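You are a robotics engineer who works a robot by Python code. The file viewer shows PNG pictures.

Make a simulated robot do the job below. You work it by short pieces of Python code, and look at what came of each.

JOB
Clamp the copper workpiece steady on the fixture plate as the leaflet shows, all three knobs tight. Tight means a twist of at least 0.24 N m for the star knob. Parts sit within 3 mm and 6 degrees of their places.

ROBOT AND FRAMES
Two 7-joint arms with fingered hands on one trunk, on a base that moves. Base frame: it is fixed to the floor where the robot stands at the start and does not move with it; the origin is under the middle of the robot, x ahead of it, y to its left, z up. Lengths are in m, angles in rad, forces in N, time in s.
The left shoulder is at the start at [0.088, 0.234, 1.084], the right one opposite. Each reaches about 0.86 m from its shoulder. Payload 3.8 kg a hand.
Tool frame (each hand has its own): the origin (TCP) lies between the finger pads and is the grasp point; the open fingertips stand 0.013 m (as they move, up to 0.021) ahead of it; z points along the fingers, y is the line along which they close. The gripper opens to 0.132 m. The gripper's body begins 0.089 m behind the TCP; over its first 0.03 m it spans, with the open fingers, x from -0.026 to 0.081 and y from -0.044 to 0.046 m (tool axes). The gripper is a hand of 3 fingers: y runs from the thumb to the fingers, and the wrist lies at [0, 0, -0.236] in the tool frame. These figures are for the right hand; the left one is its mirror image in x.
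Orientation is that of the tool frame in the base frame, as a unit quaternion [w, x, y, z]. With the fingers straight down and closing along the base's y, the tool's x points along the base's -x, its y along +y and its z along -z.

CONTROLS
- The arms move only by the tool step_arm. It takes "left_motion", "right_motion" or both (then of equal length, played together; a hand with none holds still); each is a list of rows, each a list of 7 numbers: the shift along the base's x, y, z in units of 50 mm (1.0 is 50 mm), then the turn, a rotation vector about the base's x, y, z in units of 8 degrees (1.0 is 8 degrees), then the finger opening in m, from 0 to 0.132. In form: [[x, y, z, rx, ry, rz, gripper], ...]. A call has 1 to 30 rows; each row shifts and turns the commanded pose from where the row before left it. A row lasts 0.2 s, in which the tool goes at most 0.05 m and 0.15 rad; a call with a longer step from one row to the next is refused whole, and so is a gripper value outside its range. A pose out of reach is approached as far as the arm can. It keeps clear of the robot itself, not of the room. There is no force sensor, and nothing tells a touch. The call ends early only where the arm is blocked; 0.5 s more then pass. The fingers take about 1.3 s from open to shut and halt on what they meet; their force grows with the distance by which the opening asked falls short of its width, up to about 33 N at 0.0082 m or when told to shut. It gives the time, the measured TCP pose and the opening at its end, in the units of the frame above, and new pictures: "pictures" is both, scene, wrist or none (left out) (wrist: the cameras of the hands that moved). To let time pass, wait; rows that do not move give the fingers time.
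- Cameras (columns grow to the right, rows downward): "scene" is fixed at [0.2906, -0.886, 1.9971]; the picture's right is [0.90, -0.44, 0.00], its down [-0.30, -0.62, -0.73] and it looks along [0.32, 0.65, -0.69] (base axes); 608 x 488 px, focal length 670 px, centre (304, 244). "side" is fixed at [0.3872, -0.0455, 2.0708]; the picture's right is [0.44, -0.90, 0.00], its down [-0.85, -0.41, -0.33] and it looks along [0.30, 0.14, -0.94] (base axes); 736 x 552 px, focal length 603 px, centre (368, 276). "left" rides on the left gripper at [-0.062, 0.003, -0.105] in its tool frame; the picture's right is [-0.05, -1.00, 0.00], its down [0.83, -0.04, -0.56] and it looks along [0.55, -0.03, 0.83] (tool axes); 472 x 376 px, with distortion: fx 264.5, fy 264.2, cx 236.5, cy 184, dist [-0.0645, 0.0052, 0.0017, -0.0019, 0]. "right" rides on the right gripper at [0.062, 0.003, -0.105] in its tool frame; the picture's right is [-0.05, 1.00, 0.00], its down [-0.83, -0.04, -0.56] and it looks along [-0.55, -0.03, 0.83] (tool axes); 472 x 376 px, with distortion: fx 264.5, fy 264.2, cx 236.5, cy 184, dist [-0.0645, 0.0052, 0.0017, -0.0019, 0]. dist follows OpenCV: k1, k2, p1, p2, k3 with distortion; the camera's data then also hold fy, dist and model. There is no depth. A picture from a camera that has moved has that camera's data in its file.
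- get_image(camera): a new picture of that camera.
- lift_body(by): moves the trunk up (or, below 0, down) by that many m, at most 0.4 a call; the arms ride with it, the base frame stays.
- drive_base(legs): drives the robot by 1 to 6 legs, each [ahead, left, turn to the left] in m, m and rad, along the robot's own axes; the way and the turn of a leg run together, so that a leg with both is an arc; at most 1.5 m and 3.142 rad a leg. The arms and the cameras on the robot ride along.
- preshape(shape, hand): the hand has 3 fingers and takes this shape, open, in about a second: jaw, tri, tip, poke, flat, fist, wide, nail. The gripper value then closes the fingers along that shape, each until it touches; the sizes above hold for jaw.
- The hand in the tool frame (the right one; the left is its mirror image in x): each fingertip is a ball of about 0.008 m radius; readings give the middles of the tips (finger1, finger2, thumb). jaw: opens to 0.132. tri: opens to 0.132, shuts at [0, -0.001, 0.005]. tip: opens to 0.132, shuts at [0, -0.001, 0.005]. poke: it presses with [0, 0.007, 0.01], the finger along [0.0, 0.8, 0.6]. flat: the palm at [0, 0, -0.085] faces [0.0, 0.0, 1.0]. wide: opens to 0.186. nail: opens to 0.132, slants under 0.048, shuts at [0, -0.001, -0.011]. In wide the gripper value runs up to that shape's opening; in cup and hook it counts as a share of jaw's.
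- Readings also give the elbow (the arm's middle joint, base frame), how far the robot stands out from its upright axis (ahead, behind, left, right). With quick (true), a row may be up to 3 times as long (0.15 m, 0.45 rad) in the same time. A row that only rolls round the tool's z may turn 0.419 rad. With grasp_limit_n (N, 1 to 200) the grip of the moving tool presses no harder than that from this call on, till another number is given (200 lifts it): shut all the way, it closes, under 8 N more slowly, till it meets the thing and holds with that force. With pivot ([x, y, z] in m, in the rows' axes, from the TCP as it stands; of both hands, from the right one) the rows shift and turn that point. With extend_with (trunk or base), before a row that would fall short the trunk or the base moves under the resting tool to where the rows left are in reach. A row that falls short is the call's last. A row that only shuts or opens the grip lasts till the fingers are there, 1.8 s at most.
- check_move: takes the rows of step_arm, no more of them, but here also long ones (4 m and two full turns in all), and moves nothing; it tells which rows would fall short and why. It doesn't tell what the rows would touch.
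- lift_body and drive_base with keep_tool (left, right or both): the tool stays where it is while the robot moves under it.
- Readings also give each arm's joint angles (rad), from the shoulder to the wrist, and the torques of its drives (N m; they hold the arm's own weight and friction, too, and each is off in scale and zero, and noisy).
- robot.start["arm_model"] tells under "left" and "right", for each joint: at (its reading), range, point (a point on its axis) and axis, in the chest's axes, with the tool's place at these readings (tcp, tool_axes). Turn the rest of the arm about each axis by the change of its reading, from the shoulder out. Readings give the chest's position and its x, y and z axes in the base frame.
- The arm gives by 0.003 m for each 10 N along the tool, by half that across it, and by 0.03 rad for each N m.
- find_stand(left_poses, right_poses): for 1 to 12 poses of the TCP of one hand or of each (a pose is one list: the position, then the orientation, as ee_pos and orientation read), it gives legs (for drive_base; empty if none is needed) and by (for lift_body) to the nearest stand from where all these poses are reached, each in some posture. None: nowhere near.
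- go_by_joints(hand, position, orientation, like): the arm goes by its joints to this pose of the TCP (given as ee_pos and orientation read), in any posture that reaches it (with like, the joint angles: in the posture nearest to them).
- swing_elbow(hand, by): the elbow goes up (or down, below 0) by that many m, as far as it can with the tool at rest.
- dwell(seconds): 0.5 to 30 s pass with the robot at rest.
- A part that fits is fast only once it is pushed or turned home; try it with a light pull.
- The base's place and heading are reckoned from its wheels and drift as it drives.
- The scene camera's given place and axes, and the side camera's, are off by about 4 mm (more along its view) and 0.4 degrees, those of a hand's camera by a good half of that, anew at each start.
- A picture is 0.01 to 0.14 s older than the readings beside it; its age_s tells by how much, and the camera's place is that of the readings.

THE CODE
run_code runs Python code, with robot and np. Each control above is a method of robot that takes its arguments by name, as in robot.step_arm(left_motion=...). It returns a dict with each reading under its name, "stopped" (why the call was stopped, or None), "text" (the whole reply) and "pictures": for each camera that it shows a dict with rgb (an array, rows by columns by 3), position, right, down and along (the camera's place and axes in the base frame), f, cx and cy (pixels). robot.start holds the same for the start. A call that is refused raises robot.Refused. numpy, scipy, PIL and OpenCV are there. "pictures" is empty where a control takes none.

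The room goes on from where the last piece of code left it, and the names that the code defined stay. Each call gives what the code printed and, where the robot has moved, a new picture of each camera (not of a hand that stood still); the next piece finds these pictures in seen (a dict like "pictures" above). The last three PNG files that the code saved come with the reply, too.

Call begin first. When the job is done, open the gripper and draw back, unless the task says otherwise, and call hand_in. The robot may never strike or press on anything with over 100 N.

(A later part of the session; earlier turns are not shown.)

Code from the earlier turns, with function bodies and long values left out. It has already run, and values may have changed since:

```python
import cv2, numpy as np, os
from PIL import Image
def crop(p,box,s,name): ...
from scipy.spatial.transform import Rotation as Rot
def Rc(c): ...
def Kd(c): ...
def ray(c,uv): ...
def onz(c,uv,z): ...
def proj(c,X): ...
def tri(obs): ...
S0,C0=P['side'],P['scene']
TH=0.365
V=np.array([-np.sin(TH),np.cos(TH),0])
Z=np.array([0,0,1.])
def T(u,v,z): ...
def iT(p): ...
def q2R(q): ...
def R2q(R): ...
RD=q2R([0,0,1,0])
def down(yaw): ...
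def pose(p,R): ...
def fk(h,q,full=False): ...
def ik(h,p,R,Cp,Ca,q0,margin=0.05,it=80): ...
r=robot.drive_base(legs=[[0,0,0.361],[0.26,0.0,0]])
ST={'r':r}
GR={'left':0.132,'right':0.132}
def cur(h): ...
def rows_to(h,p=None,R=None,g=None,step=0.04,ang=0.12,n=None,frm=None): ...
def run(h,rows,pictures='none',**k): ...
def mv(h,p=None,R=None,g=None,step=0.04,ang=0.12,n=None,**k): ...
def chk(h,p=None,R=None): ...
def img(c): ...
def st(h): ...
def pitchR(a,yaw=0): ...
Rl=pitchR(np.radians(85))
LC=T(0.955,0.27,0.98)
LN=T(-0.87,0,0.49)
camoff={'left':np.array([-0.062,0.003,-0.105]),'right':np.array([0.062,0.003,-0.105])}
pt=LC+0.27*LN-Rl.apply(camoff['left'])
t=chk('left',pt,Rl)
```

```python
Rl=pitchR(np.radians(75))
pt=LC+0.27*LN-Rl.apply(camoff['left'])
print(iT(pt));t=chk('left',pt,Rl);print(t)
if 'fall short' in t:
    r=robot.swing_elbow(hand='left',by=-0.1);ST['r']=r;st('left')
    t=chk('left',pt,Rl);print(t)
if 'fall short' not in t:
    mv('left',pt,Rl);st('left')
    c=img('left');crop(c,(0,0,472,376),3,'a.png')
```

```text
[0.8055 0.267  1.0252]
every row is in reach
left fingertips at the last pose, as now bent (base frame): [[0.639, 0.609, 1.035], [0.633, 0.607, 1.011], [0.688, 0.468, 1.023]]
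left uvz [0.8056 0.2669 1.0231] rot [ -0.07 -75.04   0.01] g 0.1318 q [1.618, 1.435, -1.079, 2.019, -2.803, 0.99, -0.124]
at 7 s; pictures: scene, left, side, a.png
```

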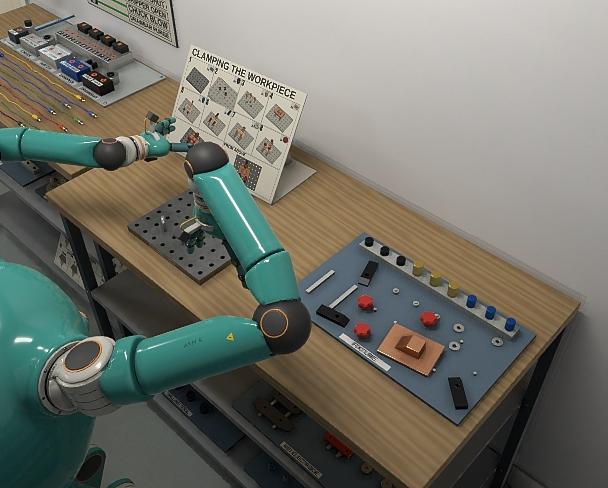

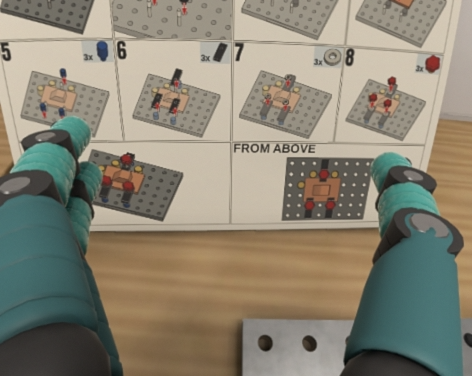

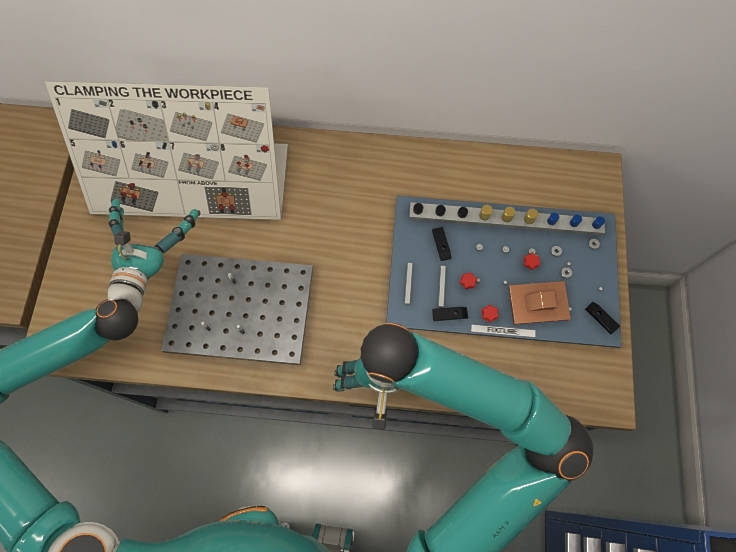

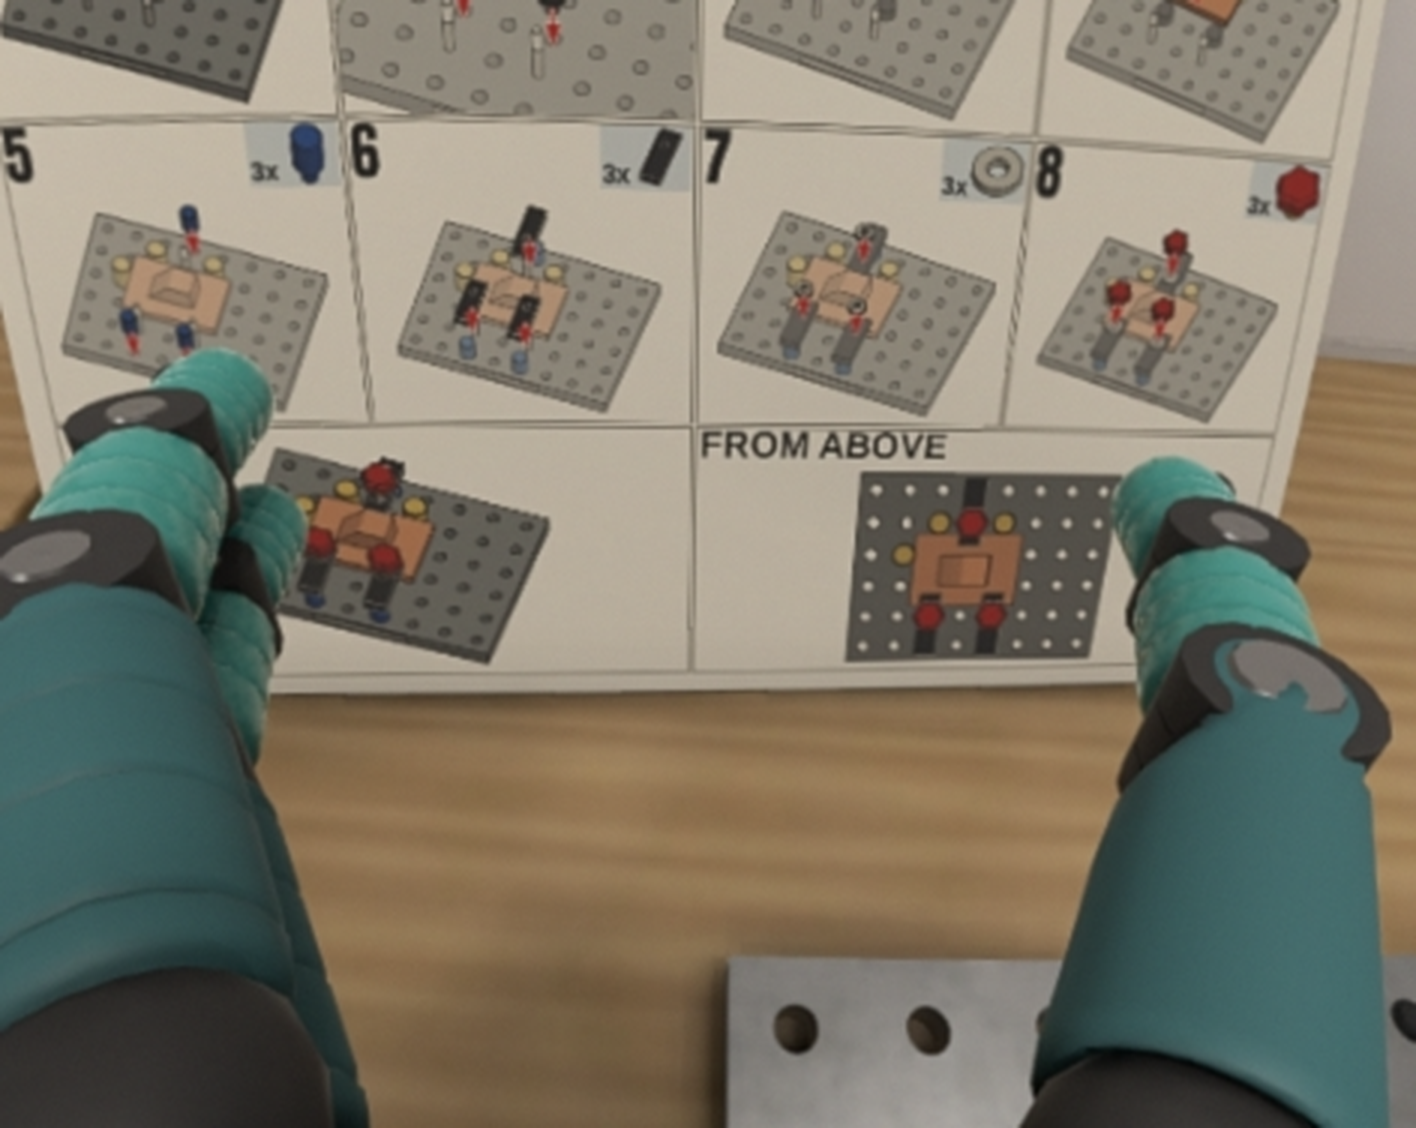

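```python
for a,b in [((231.5,142),(178.3,179.3)),((233,41),(172.7,141.5)),((231,223),(181.5,214.5))]:
    X,e=tri([(c,a),(S0,b)]);print(iT(X),e,(X-LC)@LN)
LN=LN/np.linalg.norm(LN);LUp=np.cross(-V,-LN)*-1;print(iT(LUp))
if LUp[2]<0:LUp=-LUp
def rect(c,O,ex,ey,w,h,s):
    xs=(np.arange(int(w*s))+.5)/s-w/2;ys=(np.arange(int(h*s))+.5)/s-h/2
    X=O+xs[None,:,None]*ex+ys[:,None,None]*ey
    Y=(X-np.array(c['position']))@Rc(c).T
    K,d=Kd(c);x=Y[...,0]/Y[...,2];y=Y[...,1]/Y[...,2];r2=x*x+y*y
    f=1+d[0]*r2+d[1]*r2*r2
    xd=x*f+2*d[2]*x*y+d[3]*(r2+2*x*x);yd=y*f+d[2]*(r2+2*y*y)+2*d[3]*x*y
    return cv2.remap(c['rgb'],(K[0,0]*xd+K[0,2]).astype('f4'),(K[1,1]*yd+K[1,2]).astype('f4'),cv2.INTER_CUBIC)
def save(a,n): Image.fromarray(a).save(n)
LF={}
def leafshot(a,b,d=0.175,name='a.png'):
    O=LC-V*a+LUp*b
    p=O+d*LN-Rl.apply(camoff['left'])
    t=chk('left',p,Rl)
    if 'fall short' in t: print(t);return
    mv('left',p,Rl);c=img('left');LF[(a,b)]=c
    save(rect(c,O,-V,-LUp,0.24,0.13,6000),name)
leafshot(-0.09,0.06,name='a.png')
leafshot(0.10,0.06,name='b.png')
```

```text
[0.9189 0.2683 0.9462] [0.0018, 0.0018] 0.014912098408558807
[0.9639 0.2683 1.0218] [0.0043, 0.0043] 0.01279072400520398
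[0.8636 0.2665 0.8907] [0.001, 0.001] 0.0357750906098881
[-0.4907  0.     -0.8713]
at 10 s; pictures: scene, left, side, a.png, b.png
```

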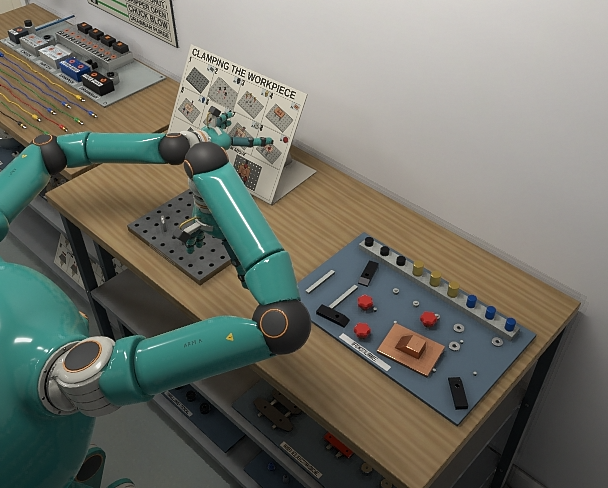

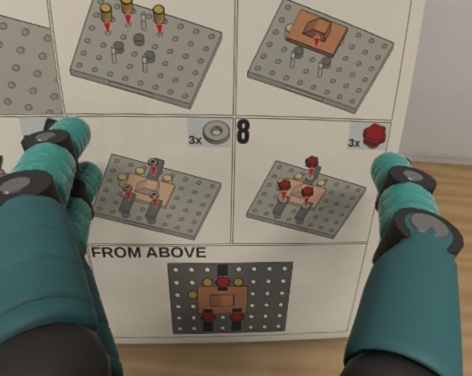

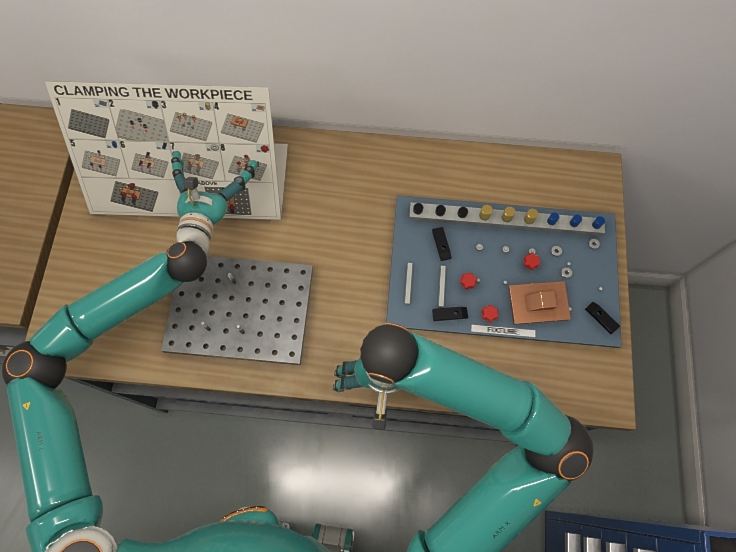

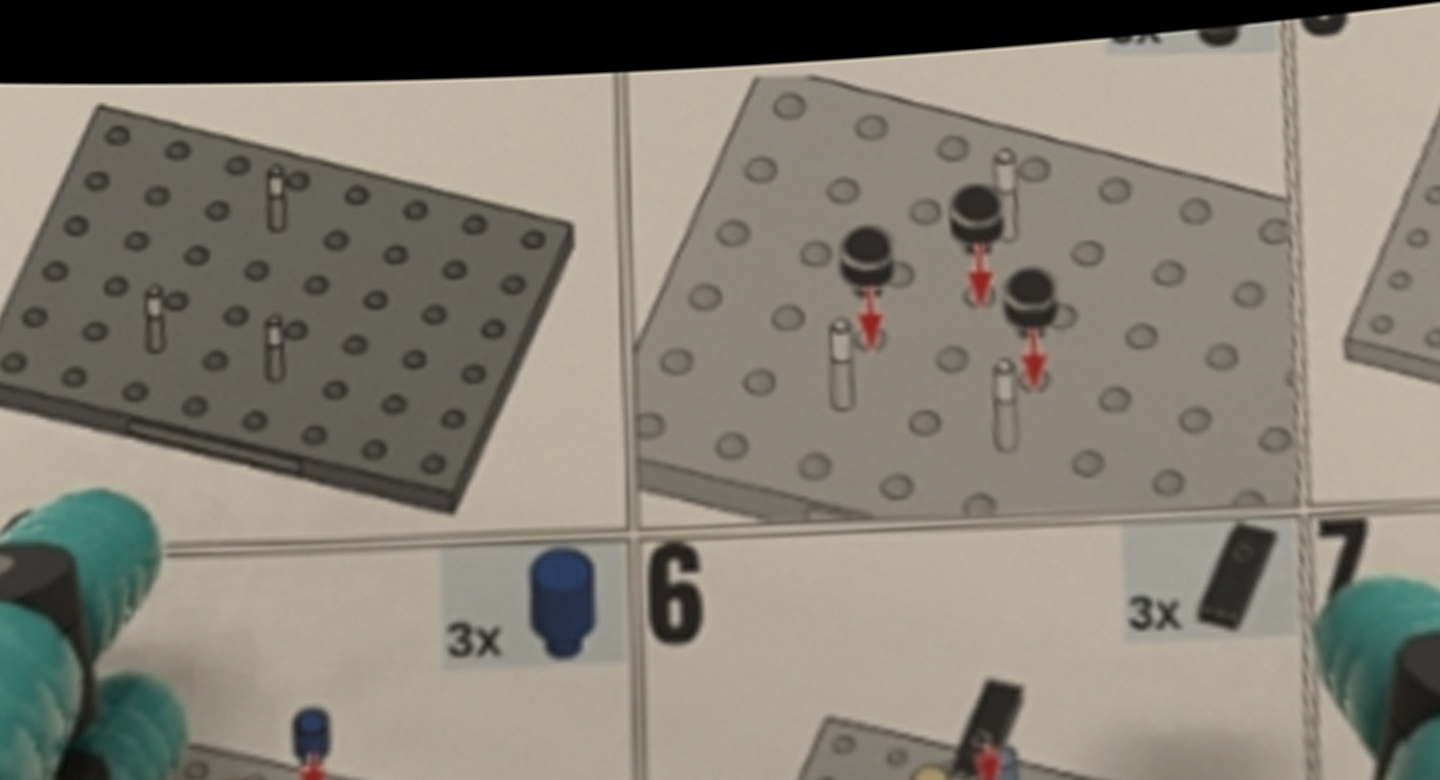

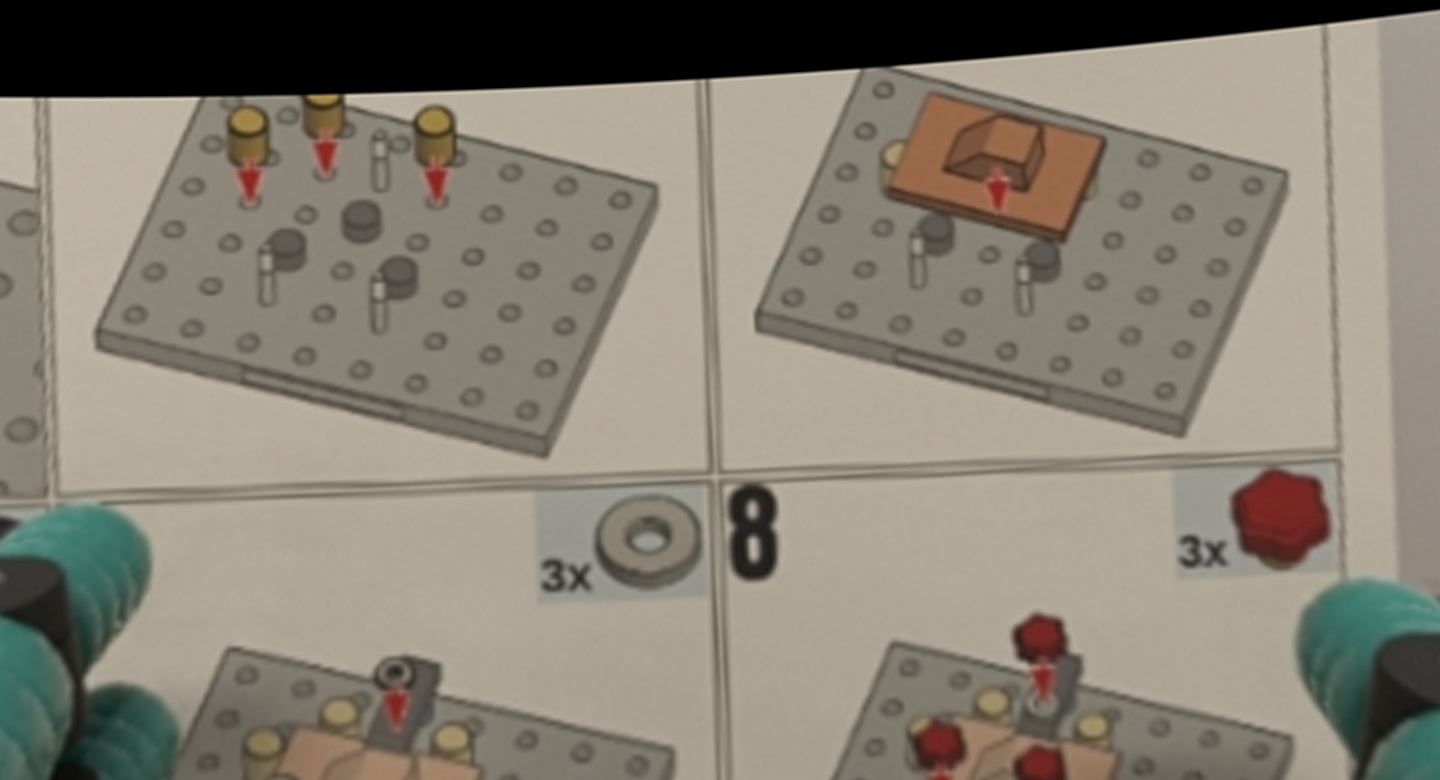

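```python
LC=LC+0.012*LN
leafshot(-0.09,-0.0,d=0.17,name='a.png')
leafshot(0.10,-0.0,d=0.17,name='b.png')
c=LF[(0.10,-0.0)]
save(rect(c,LC-V*0.1-LUp*0.095,-V,-LUp,0.13,0.10,10000),'c.png')
```

```text
left hand would fall short: row 2 (row 2: joint 5 at its end (1 is at the shoulder); short by 0.092 m and 0.0 rad; another posture of the arm reaches the last pose; with extend_with the robot looks for a place from which the rows are in reach)
left fingertips at the last pose, as now bent (base frame): [[0.744, 0.543, 0.993], [0.739, 0.541, 0.969], [0.795, 0.403, 0.981]]
Traceback (most recent call last):
  File "code11", line 5, in <module>
    c=LF[(0.10,-0.0)]
      ~~^^^^^^^^^^^^^
KeyError: (0.1, -0.0)
at 11 s; pictures: scene, left, side, a.png
```

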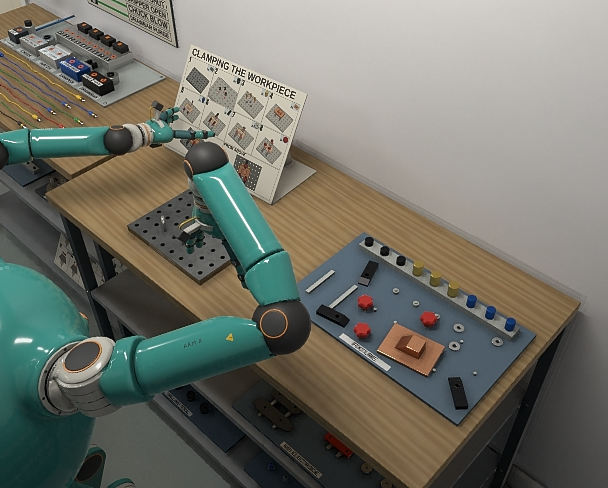

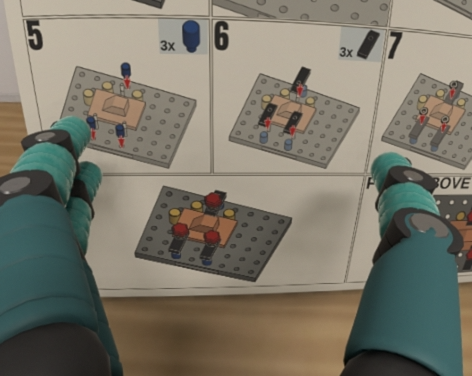

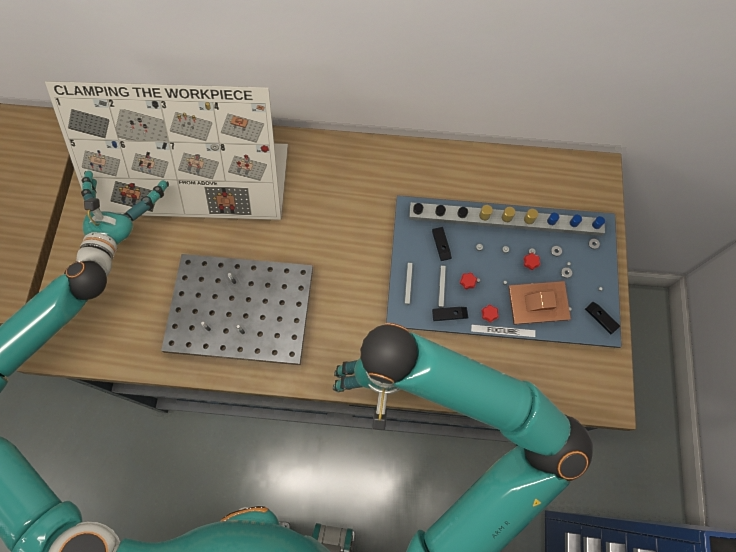

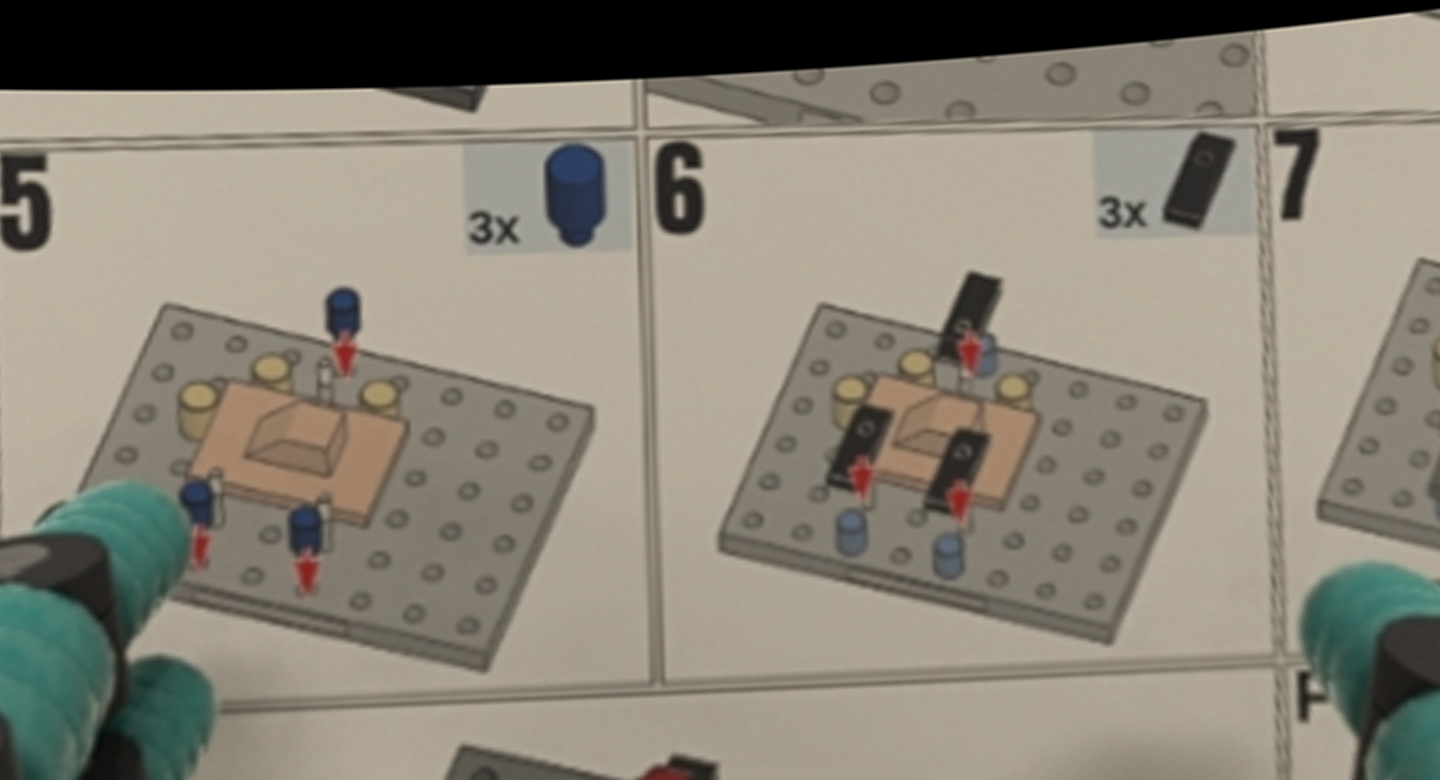

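```python
c=LF[(0.10,0.06)]
save(rect(c,LC-V*0.1-LUp*0.097,-V,-LUp,0.13,0.10,10000),'a.png')
save(rect(c,LC-V*0.1-LUp*0.01,-V,-LUp,0.23,0.10,6500),'b.png')
c=LF[(-0.09,-0.0)]
save(rect(c,LC+V*0.1-LUp*0.1,-V,-LUp,0.15,0.10,9000),'c.png')
```

```text
at 11 s; pictures: a.png, b.png, c.png
```

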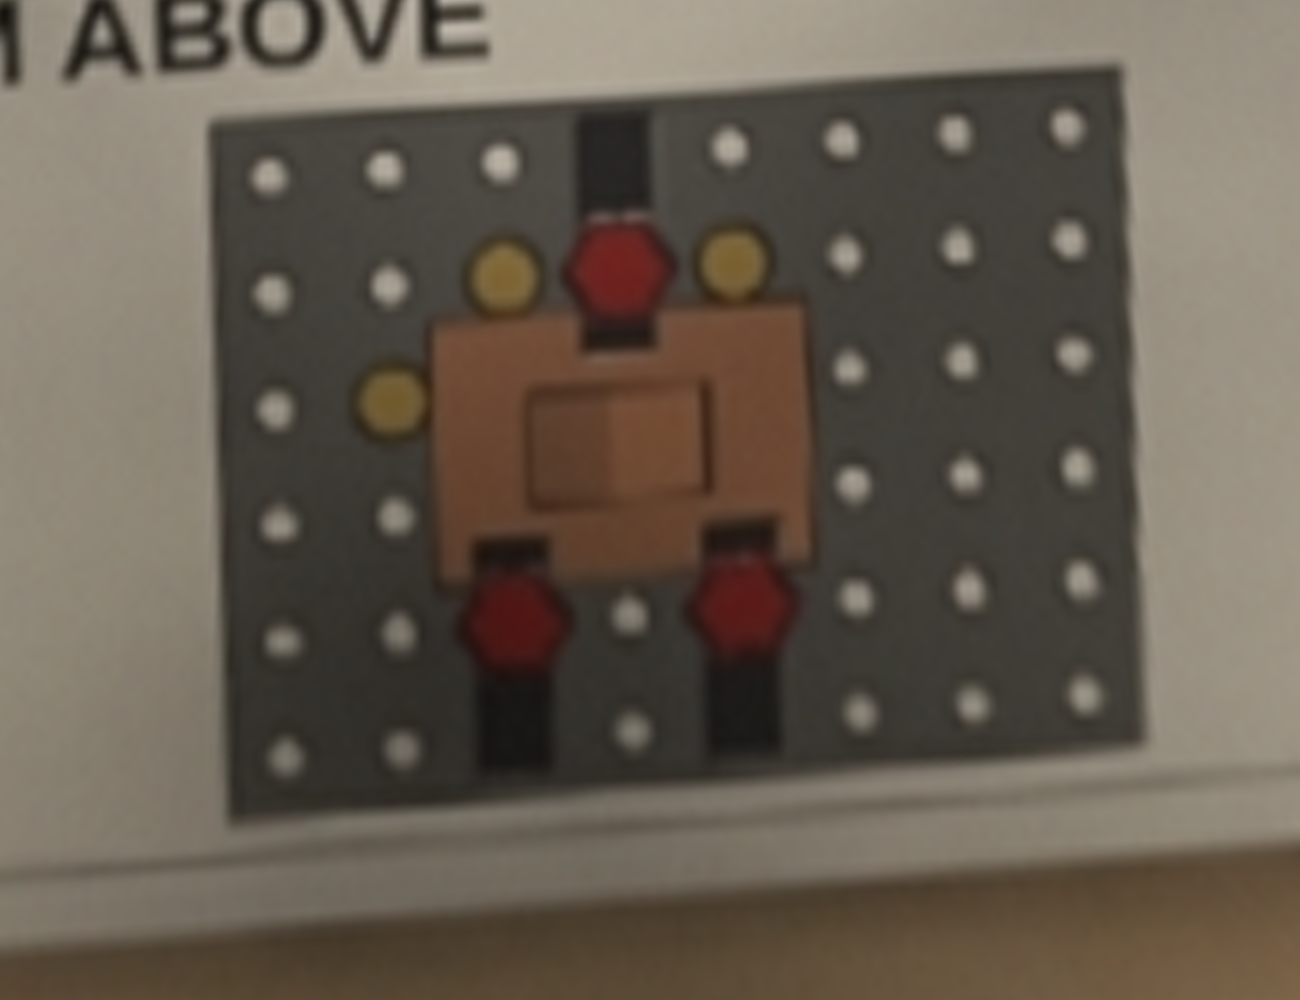

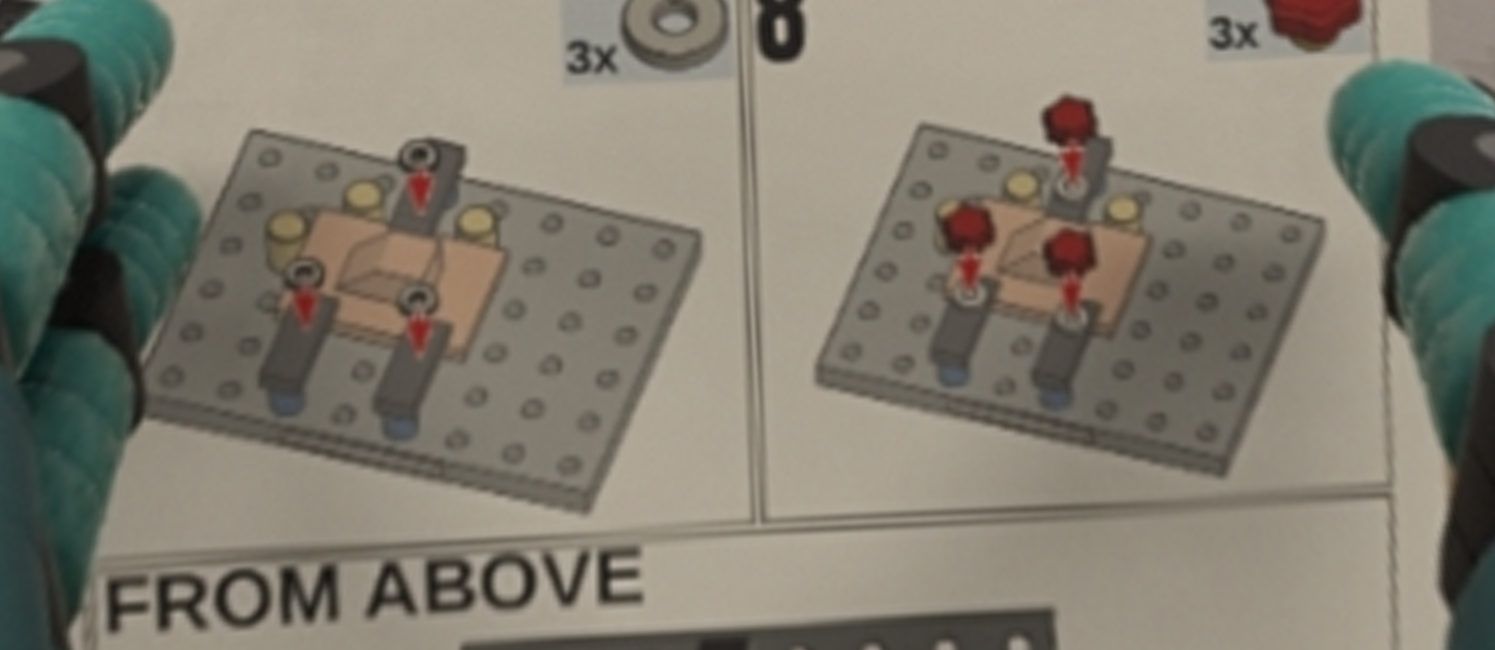

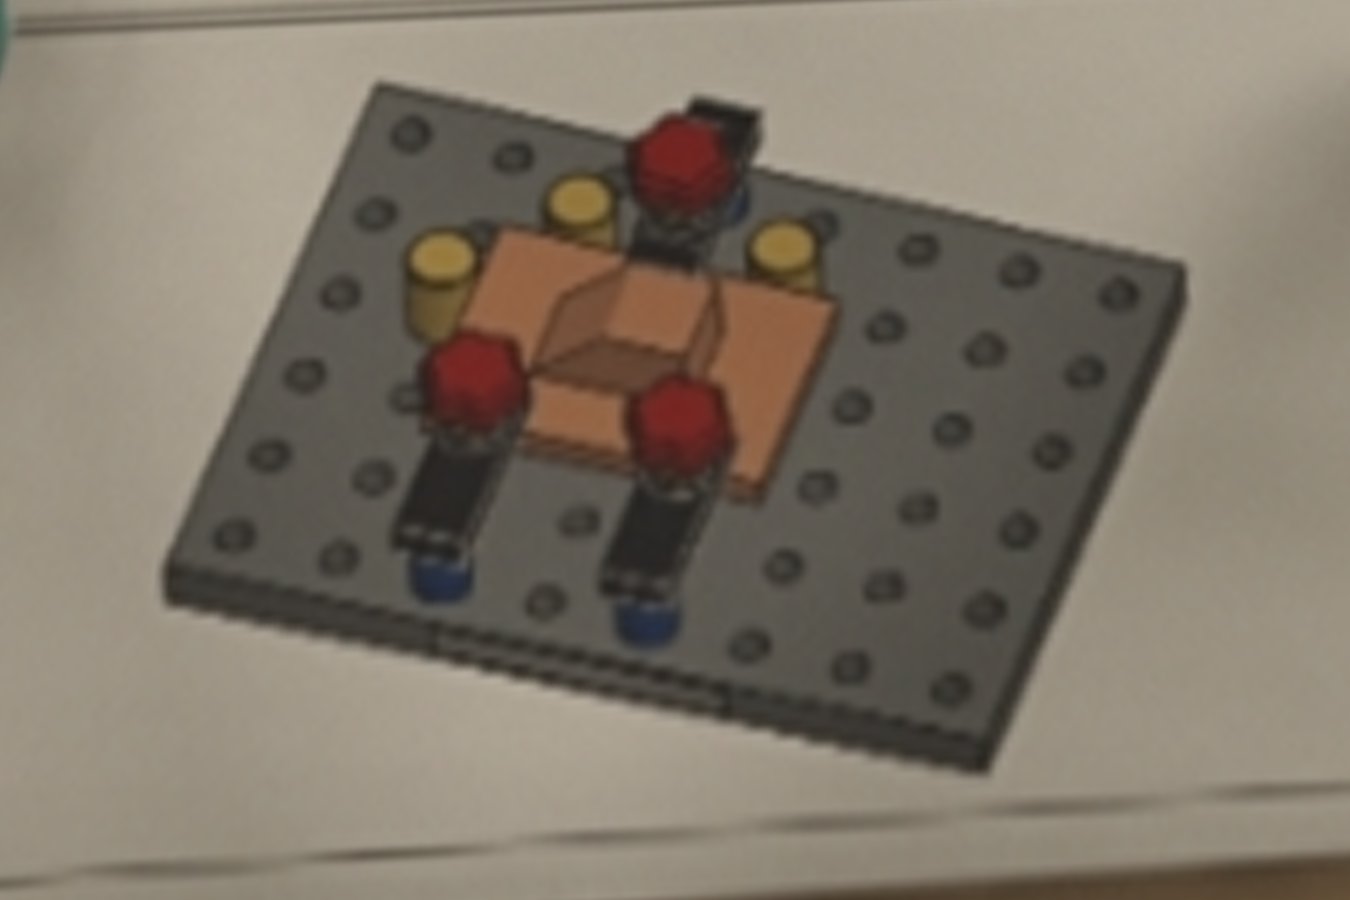

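```python
p,R=cur('left')
mv('left',p+0.08*LN+0.02*Z)
t=chk('left',T(0.52,0.36,1.02),pitchR(0.1));print(t)
if 'fall short' not in t:
    mv('left',T(0.52,0.36,1.02),pitchR(0.1));st('left')
    mv('right',T(0.52,-0.2,1.03));st('right')
    r=robot.drive_base(legs=[[0.19,-0.03,0]]);ST['r']=r;print(r['text'])
```

```text
every row is in reach
left fingertips at the last pose, as now bent (base frame): [[0.343, 0.596, 1.016], [0.32, 0.587, 1.014], [0.384, 0.452, 1.016]]
left uvz [0.5186 0.36   1.0193] rot [ 0.15 -5.5  -0.27] g 0.1318 q [1.871, 1.876, -0.967, 2.077, -1.19, 1.721, -0.838]
right uvz [ 0.5218 -0.2002  1.0305] rot [ 0.    0.   -0.18] g 0.1319 q [2.098, 1.368, -1.026, 2.054, 2.018, -1.829, -0.312]
clock: 18.5
left_ee_pos: [0.5508, 0.5607, 1.021]
left_orientation: [0.046, -0.177, 0.983, 0.01]
left_gripper_width: 0.1318
left_shape: jaw
left_fingertips: [[-0.0122, 0.0741, 0.0046], [0.0113, 0.0736, 0.0054], [-0.0007, -0.0745, 0.0038]]
left_joint angles: [1.874, 1.874, -0.963, 2.073, -1.189, 1.726, -0.84]
left_joint torques: [6.44, 5.43, 6.52, -3.15, -0.01, 0.0, -0.04]
left_elbow: [0.2495, 0.64, 1.1751]
right_ee_pos: [0.7508, 0.0378, 1.0283]
right_orientation: [0.0, -0.179, 0.984, 0.0]
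right_gripper_width: 0.1319
right_shape: jaw
right_fingertips: [[0.012, 0.074, 0.0051], [-0.012, 0.0737, 0.0052], [0.0001, -0.0753, 0.0044]]
right_joint angles: [2.098, 1.368, -1.028, 2.054, 2.018, -1.829, -0.311]
right_joint torques: [16.41, 3.71, 5.82, -5.04, 0.28, 0.1, -0.02]
right_elbow: [0.736, -0.2498, 1.1752]
trunk travel left (down, up): [-0.376, 0.106]
robot x, y, heading: [0.2959, 0.0833, 0.361]
stands out: [0.483, 0.28, 0.61, 0.528]
chest position: [0.3341, 0.0943, 1.0749]
chest axes: [[0.8359, 0.3141, -0.45], [-0.3517, 0.9361, 0.0001], [0.4213, 0.1582, 0.893]]
at 19 s; pictures: scene, right, left, side
```

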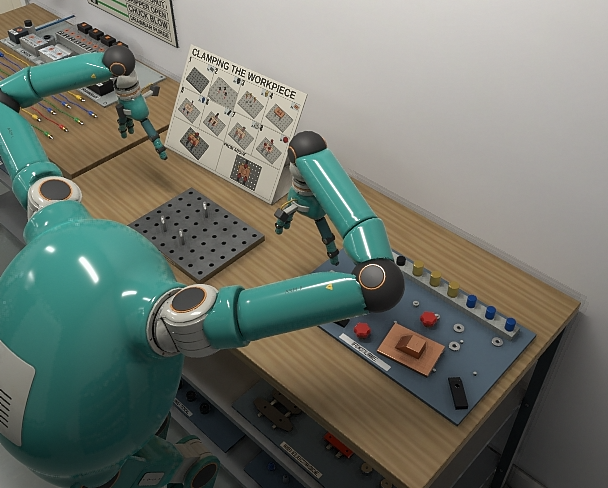

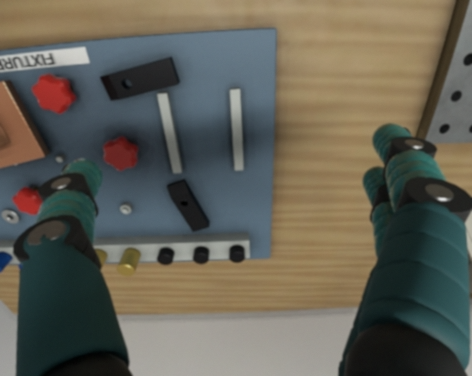

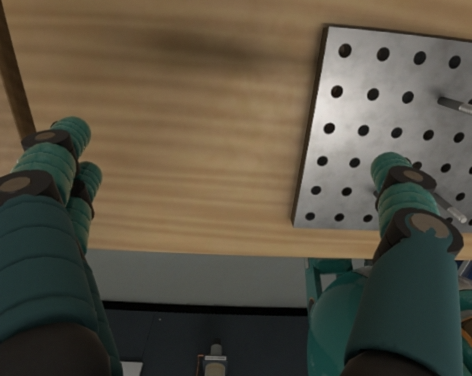

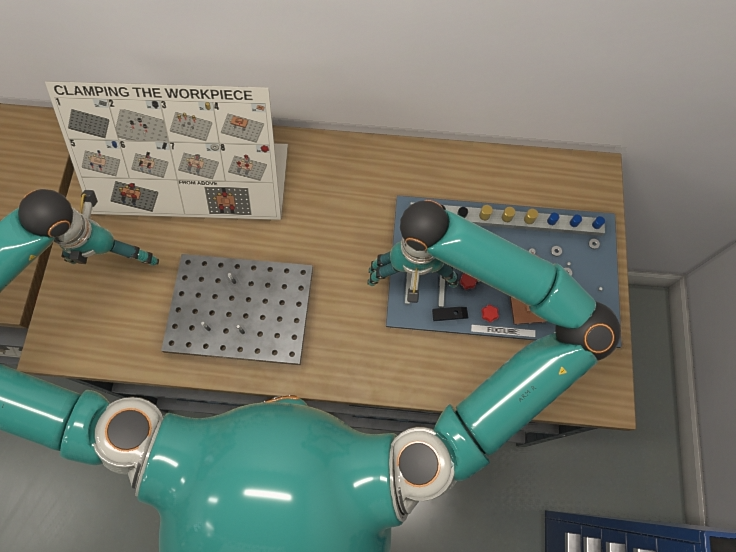

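```python
def chkpath(h,poses):
    frm=cur(h);rows=[]
    for p,R in poses:
        rows+=rows_to(h,p,R,step=0.12,ang=0.5,frm=frm);frm=(p,R)
    return robot.check_move(**{h+'_motion':rows})['text'].split('\n')[0]
for n,(u,v,z) in dict(h63=(0.588,0.173,0.89),h65=(0.588,0.10,0.89),h32=(0.696,0.209,0.89),h14=(0.768,0.137,0.89),k1=(0.924,-0.24,0.88),y3=(0.92,-0.48,0.89),b1=(0.92,-0.53,0.89),b3=(0.92,-0.627,0.89),st3=(0.715,-0.637,0.865)).items():
    for yaw in (0,np.pi/2,-np.pi/2):
        print(n,round(yaw,1),chkpath('right',[(T(u,v,z+0.07),down(yaw)),(T(u,v,z),down(yaw))])[:150])
```

```text
h63 0 every row is in reach
h63 1.6 every row is in reach
h63 -1.6 every row is in reach
h65 0 every row is in reach
h65 1.6 every row is in reach
h65 -1.6 every row is in reach
h32 0 every row is in reach
h32 1.6 every row is in reach
h32 -1.6 every row is in reach
h14 0 every row is in reach
h14 1.6 every row is in reach
h14 -1.6 every row is in reach
k1 0 every row is in reach
k1 1.6 every row is in reach
k1 -1.6 every row is in reach
y3 0 every row is in reach
y3 1.6 every row is in reach
y3 -1.6 every row is in reach
b1 0 every row is in reach
b1 1.6 right hand would fall short: row 4, 5 (row 4: joint 7 at its end (1 is at the shoulder); short by 0.022 m and 0.087 rad; another posture of the arm re
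b1 -1.6 every row is in reach
b3 0 right hand would fall short: row 4, 5 (row 4: the arm is stretched; short by 0.033 m and 0.0 rad; no clear posture reaches the last pose from here; it
b3 1.6 right hand would fall short: row 4, 5 (row 4: joint 7 at its end (1 is at the shoulder); short by 0.07 m and 0.244 rad; no clear posture reaches the l
b3 -1.6 right hand would fall short: row 4, 5 (row 4: the arm is stretched; short by 0.033 m and 0.122 rad; no clear posture reaches the last pose from here; 
st3 0 every row is in reach
st3 1.6 right hand would fall short: row 4, 5 (row 4: joint 7 at its end (1 is at the shoulder); short by 0.034 m and 0.14 rad; another posture of the arm rea
st3 -1.6 every row is in reach
at 19 s; pictures: scene, side
```

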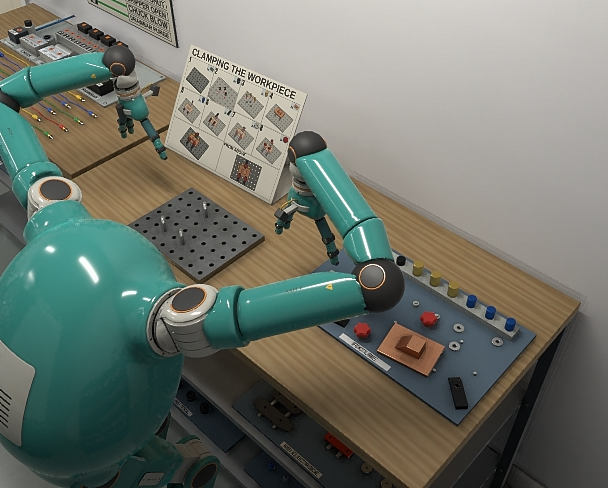

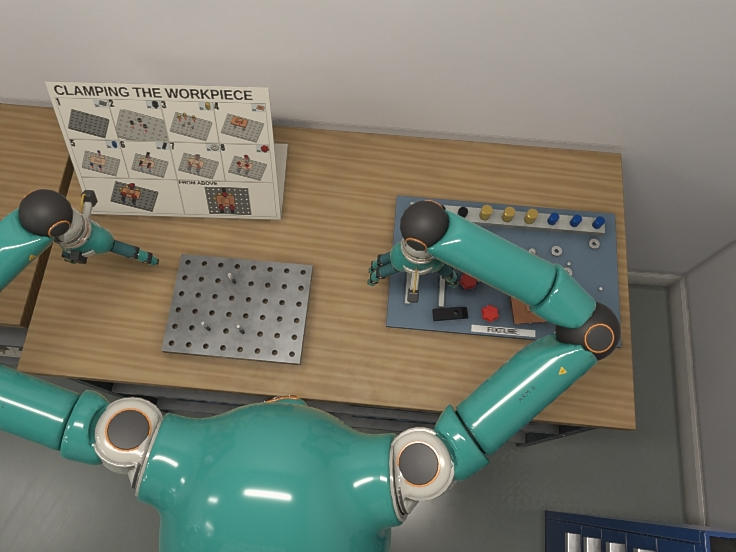

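```python
print(chk('left',T(0.66,0.47,1.0)).split('\n')[0])
mv('left',T(0.66,0.47,1.0));st('left')
def shot(h):
    r=robot.get_image(camera=h);c=dict(r['pictures'][h]);
    if h+'_ee_pos' in r: ST['r']=r
    rr=ST['r']
    c['p']=np.array(rr[h+'_ee_pos']);c['R']=q2R(rr[h+'_orientation']);c['q']=rr[h+'_joint angles'];c['tips']=np.array(rr[h+'_fingertips']);c['g']=rr[h+'_gripper_width'];c['h']=h
    return c
CAL=[]
mv('right',T(0.68,0.1,1.0),down(0));st('right')
r=robot.get_image(camera='right');print(r.keys());print(r['text'])
c=shot('right');CAL.append(c)
print(c['R'].inv().apply(c['position']-c['p']),c['R'].inv().apply(Rc(c)))
crop(c,(0,0,472,376),3,'a.png')
```

```text
every row is in reach
left uvz [0.66   0.4727 1.0001] rot [ 0.04 -5.48 -0.39] g 0.1318 q [1.787, 2.269, -1.169, 1.963, -1.166, 1.567, -1.388]
right uvz [0.6805 0.0992 1.0013] rot [ 0.09 -0.13  0.07] g 0.1319 q [2.346, 0.382, -1.201, 1.539, 1.873, -1.688, 0.133]
dict_keys(['stopped', 'text', 'taken', 'pictures'])
taken
[ 0.0624  0.0033 -0.1026] [[-0.0512  0.9988  0.0004]
 [-0.8303 -0.0424 -0.5558]
 [-0.5551 -0.0288  0.8314]]
at 23 s; pictures: scene, right, left, side, a.png
```

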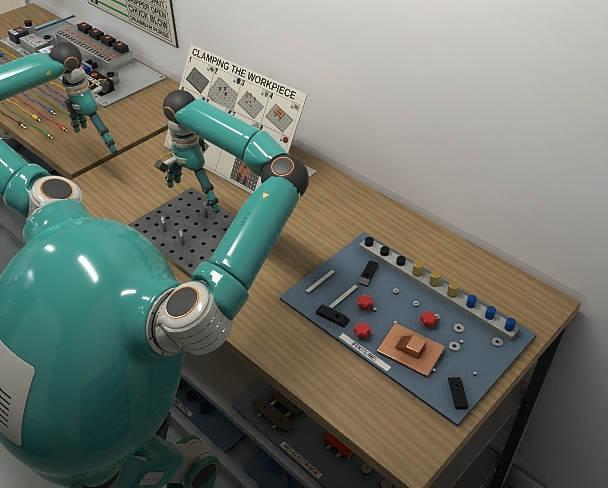

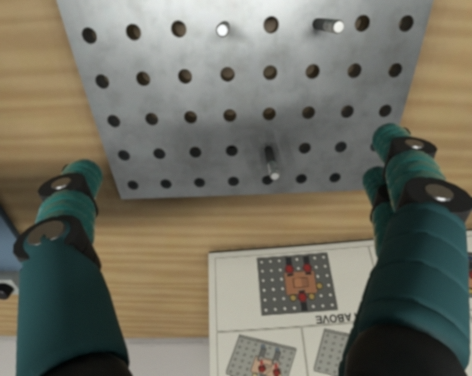

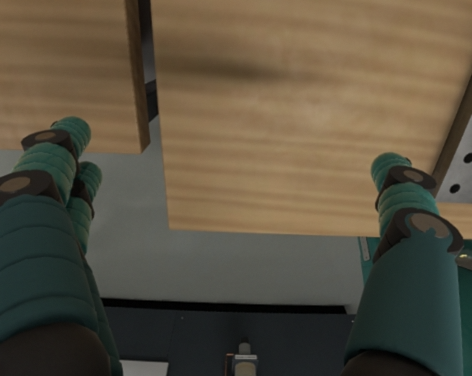

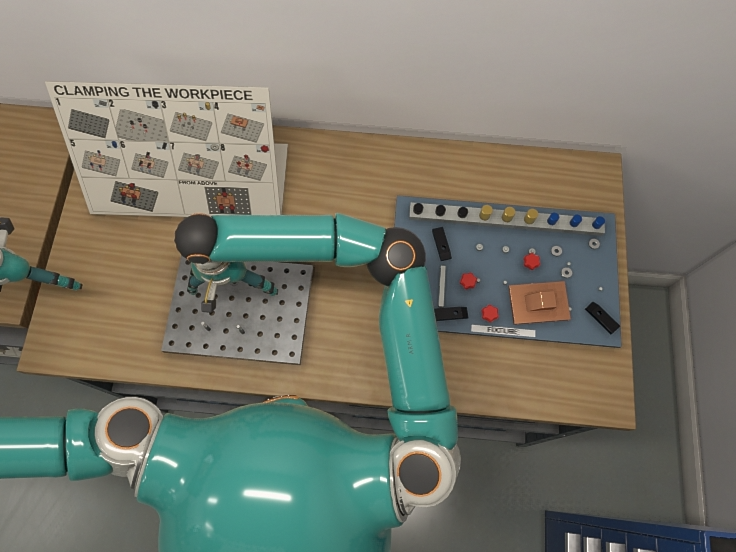

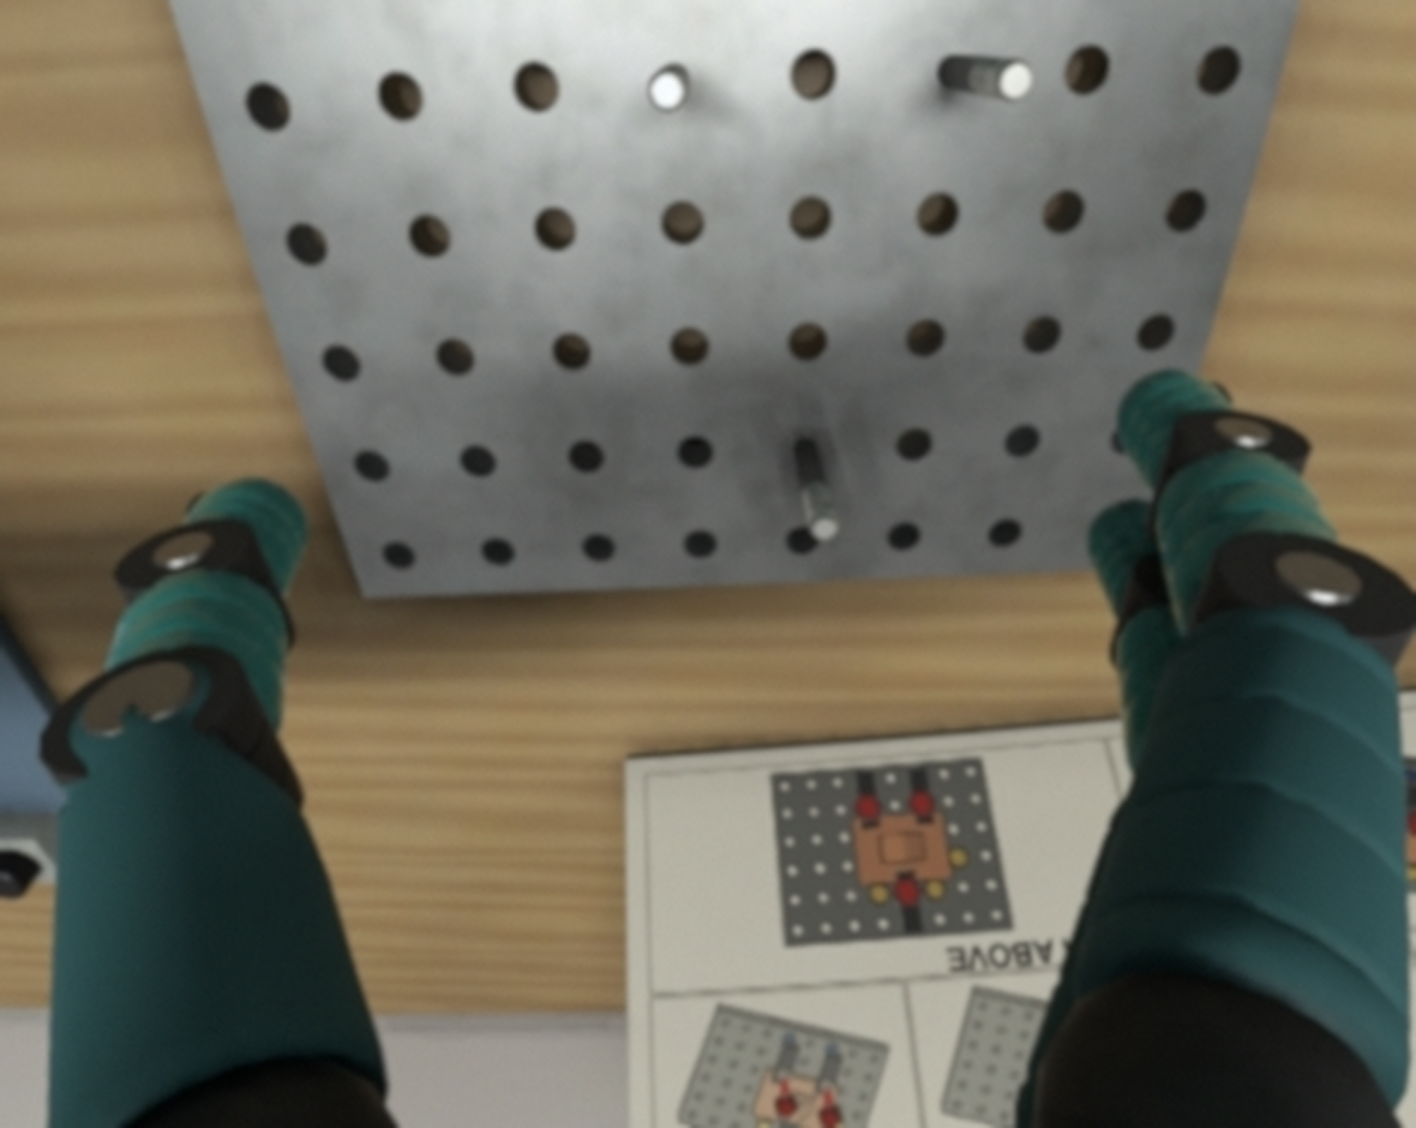

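```python
CMD={'right':cur('right'),'left':cur('left')}
def go(h,p=None,R=None,g=None,step=0.04,ang=0.12,n=None,**k):
    p0,R0=CMD[h]
    p=p0 if p is None else np.array(p,float);R=R0 if R is None else R
    r=run(h,rows_to(h,p,R,g,step,ang,n,frm=(p0,R0)),**k)
    CMD[h]=(p,R)
    if r['stopped']: CMD[h]=cur(h)
    return r
def err(h):
    p,R=cur(h);p0,R0=CMD[h];return (iT(p-p0)*1000).round(1),np.degrees(iT((R*R0.inv()).as_rotvec())).round(2)
poses=[(0.66,0.10,0.96,0,0),(0.62,0.12,0.95,0,0),(0.70,0.14,0.94,0,0),(0.68,0.10,0.96,0.6,0),(0.68,0.08,0.96,1.3,0),(0.68,0.12,0.96,-0.6,0),(0.68,0.15,0.96,-1.3,0),(0.68,0.12,0.96,0,-0.25),(0.68,0.12,0.98,0,0.25),(0.66,0.04,0.96,0,0)]
for u,v,z,yaw,pi in poses:
    R=pitchR(pi,yaw);t=chk('right',T(u,v,z),R)
    if 'fall short' in t: print('skip',u,v,z,yaw,pi);continue
    go('right',T(u,v,z),R);c=shot('right');c['cmd']=CMD['right'];CAL.append(c)
    print(err('right'),c['R'].inv().apply(c['position']-c['p']),ST['r']['chest position'])
```

```text
(array([-2.1,  1.5, -2.1]), array([-0.2 ,  0.15,  0.07])) [ 0.0608  0.0033 -0.1038] [0.3334, 0.0931, 1.0784]
(array([-1.7,  1.7, -1.4]), array([-0.2 ,  0.15,  0.07])) [ 0.0612  0.0042 -0.1044] [0.3333, 0.0932, 1.0783]
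(array([-1.5,  2.7, -0.5]), array([-0.16,  0.38,  0.29])) [ 0.0608  0.0027 -0.1043] [0.3345, 0.0955, 1.0731]
(array([-1.4,  1.4, -0.9]), array([-0.11, -0.01,  0.25])) [ 0.0627  0.0041 -0.1027] [0.334, 0.0938, 1.0743]
(array([-2.5,  1.9, -1.5]), array([ 0.05, -0.1 ,  0.19])) [ 0.0617  0.0015 -0.102 ] [0.3354, 0.0948, 1.0697]
(array([-2.9,  1.3, -0.7]), array([-0.3 ,  0.16,  0.25])) [ 0.0607  0.0041 -0.1033] [0.335, 0.0942, 1.0744]
(array([-1.7,  1. , -1.2]), array([-0.15,  0.33,  0.08])) [ 0.0622  0.0021 -0.1045] [0.3344, 0.0942, 1.0721]
(array([-1.4,  1.1, -0.9]), array([-0.14, -0.03,  0.25])) [ 0.0623  0.0041 -0.1032] [0.3367, 0.0947, 1.0669]
(array([-1.3,  2. , -2.1]), array([-0.09, -0.02,  0.09])) [ 0.0625  0.0035 -0.1053] [0.3355, 0.0945, 1.0712]
(array([-1.9,  1. , -1.5]), array([0.38, 0.16, 0.18])) [ 0.0614  0.0034 -0.1048] [0.3354, 0.0949, 1.0711]
at 39 s; pictures: scene, right, side
```

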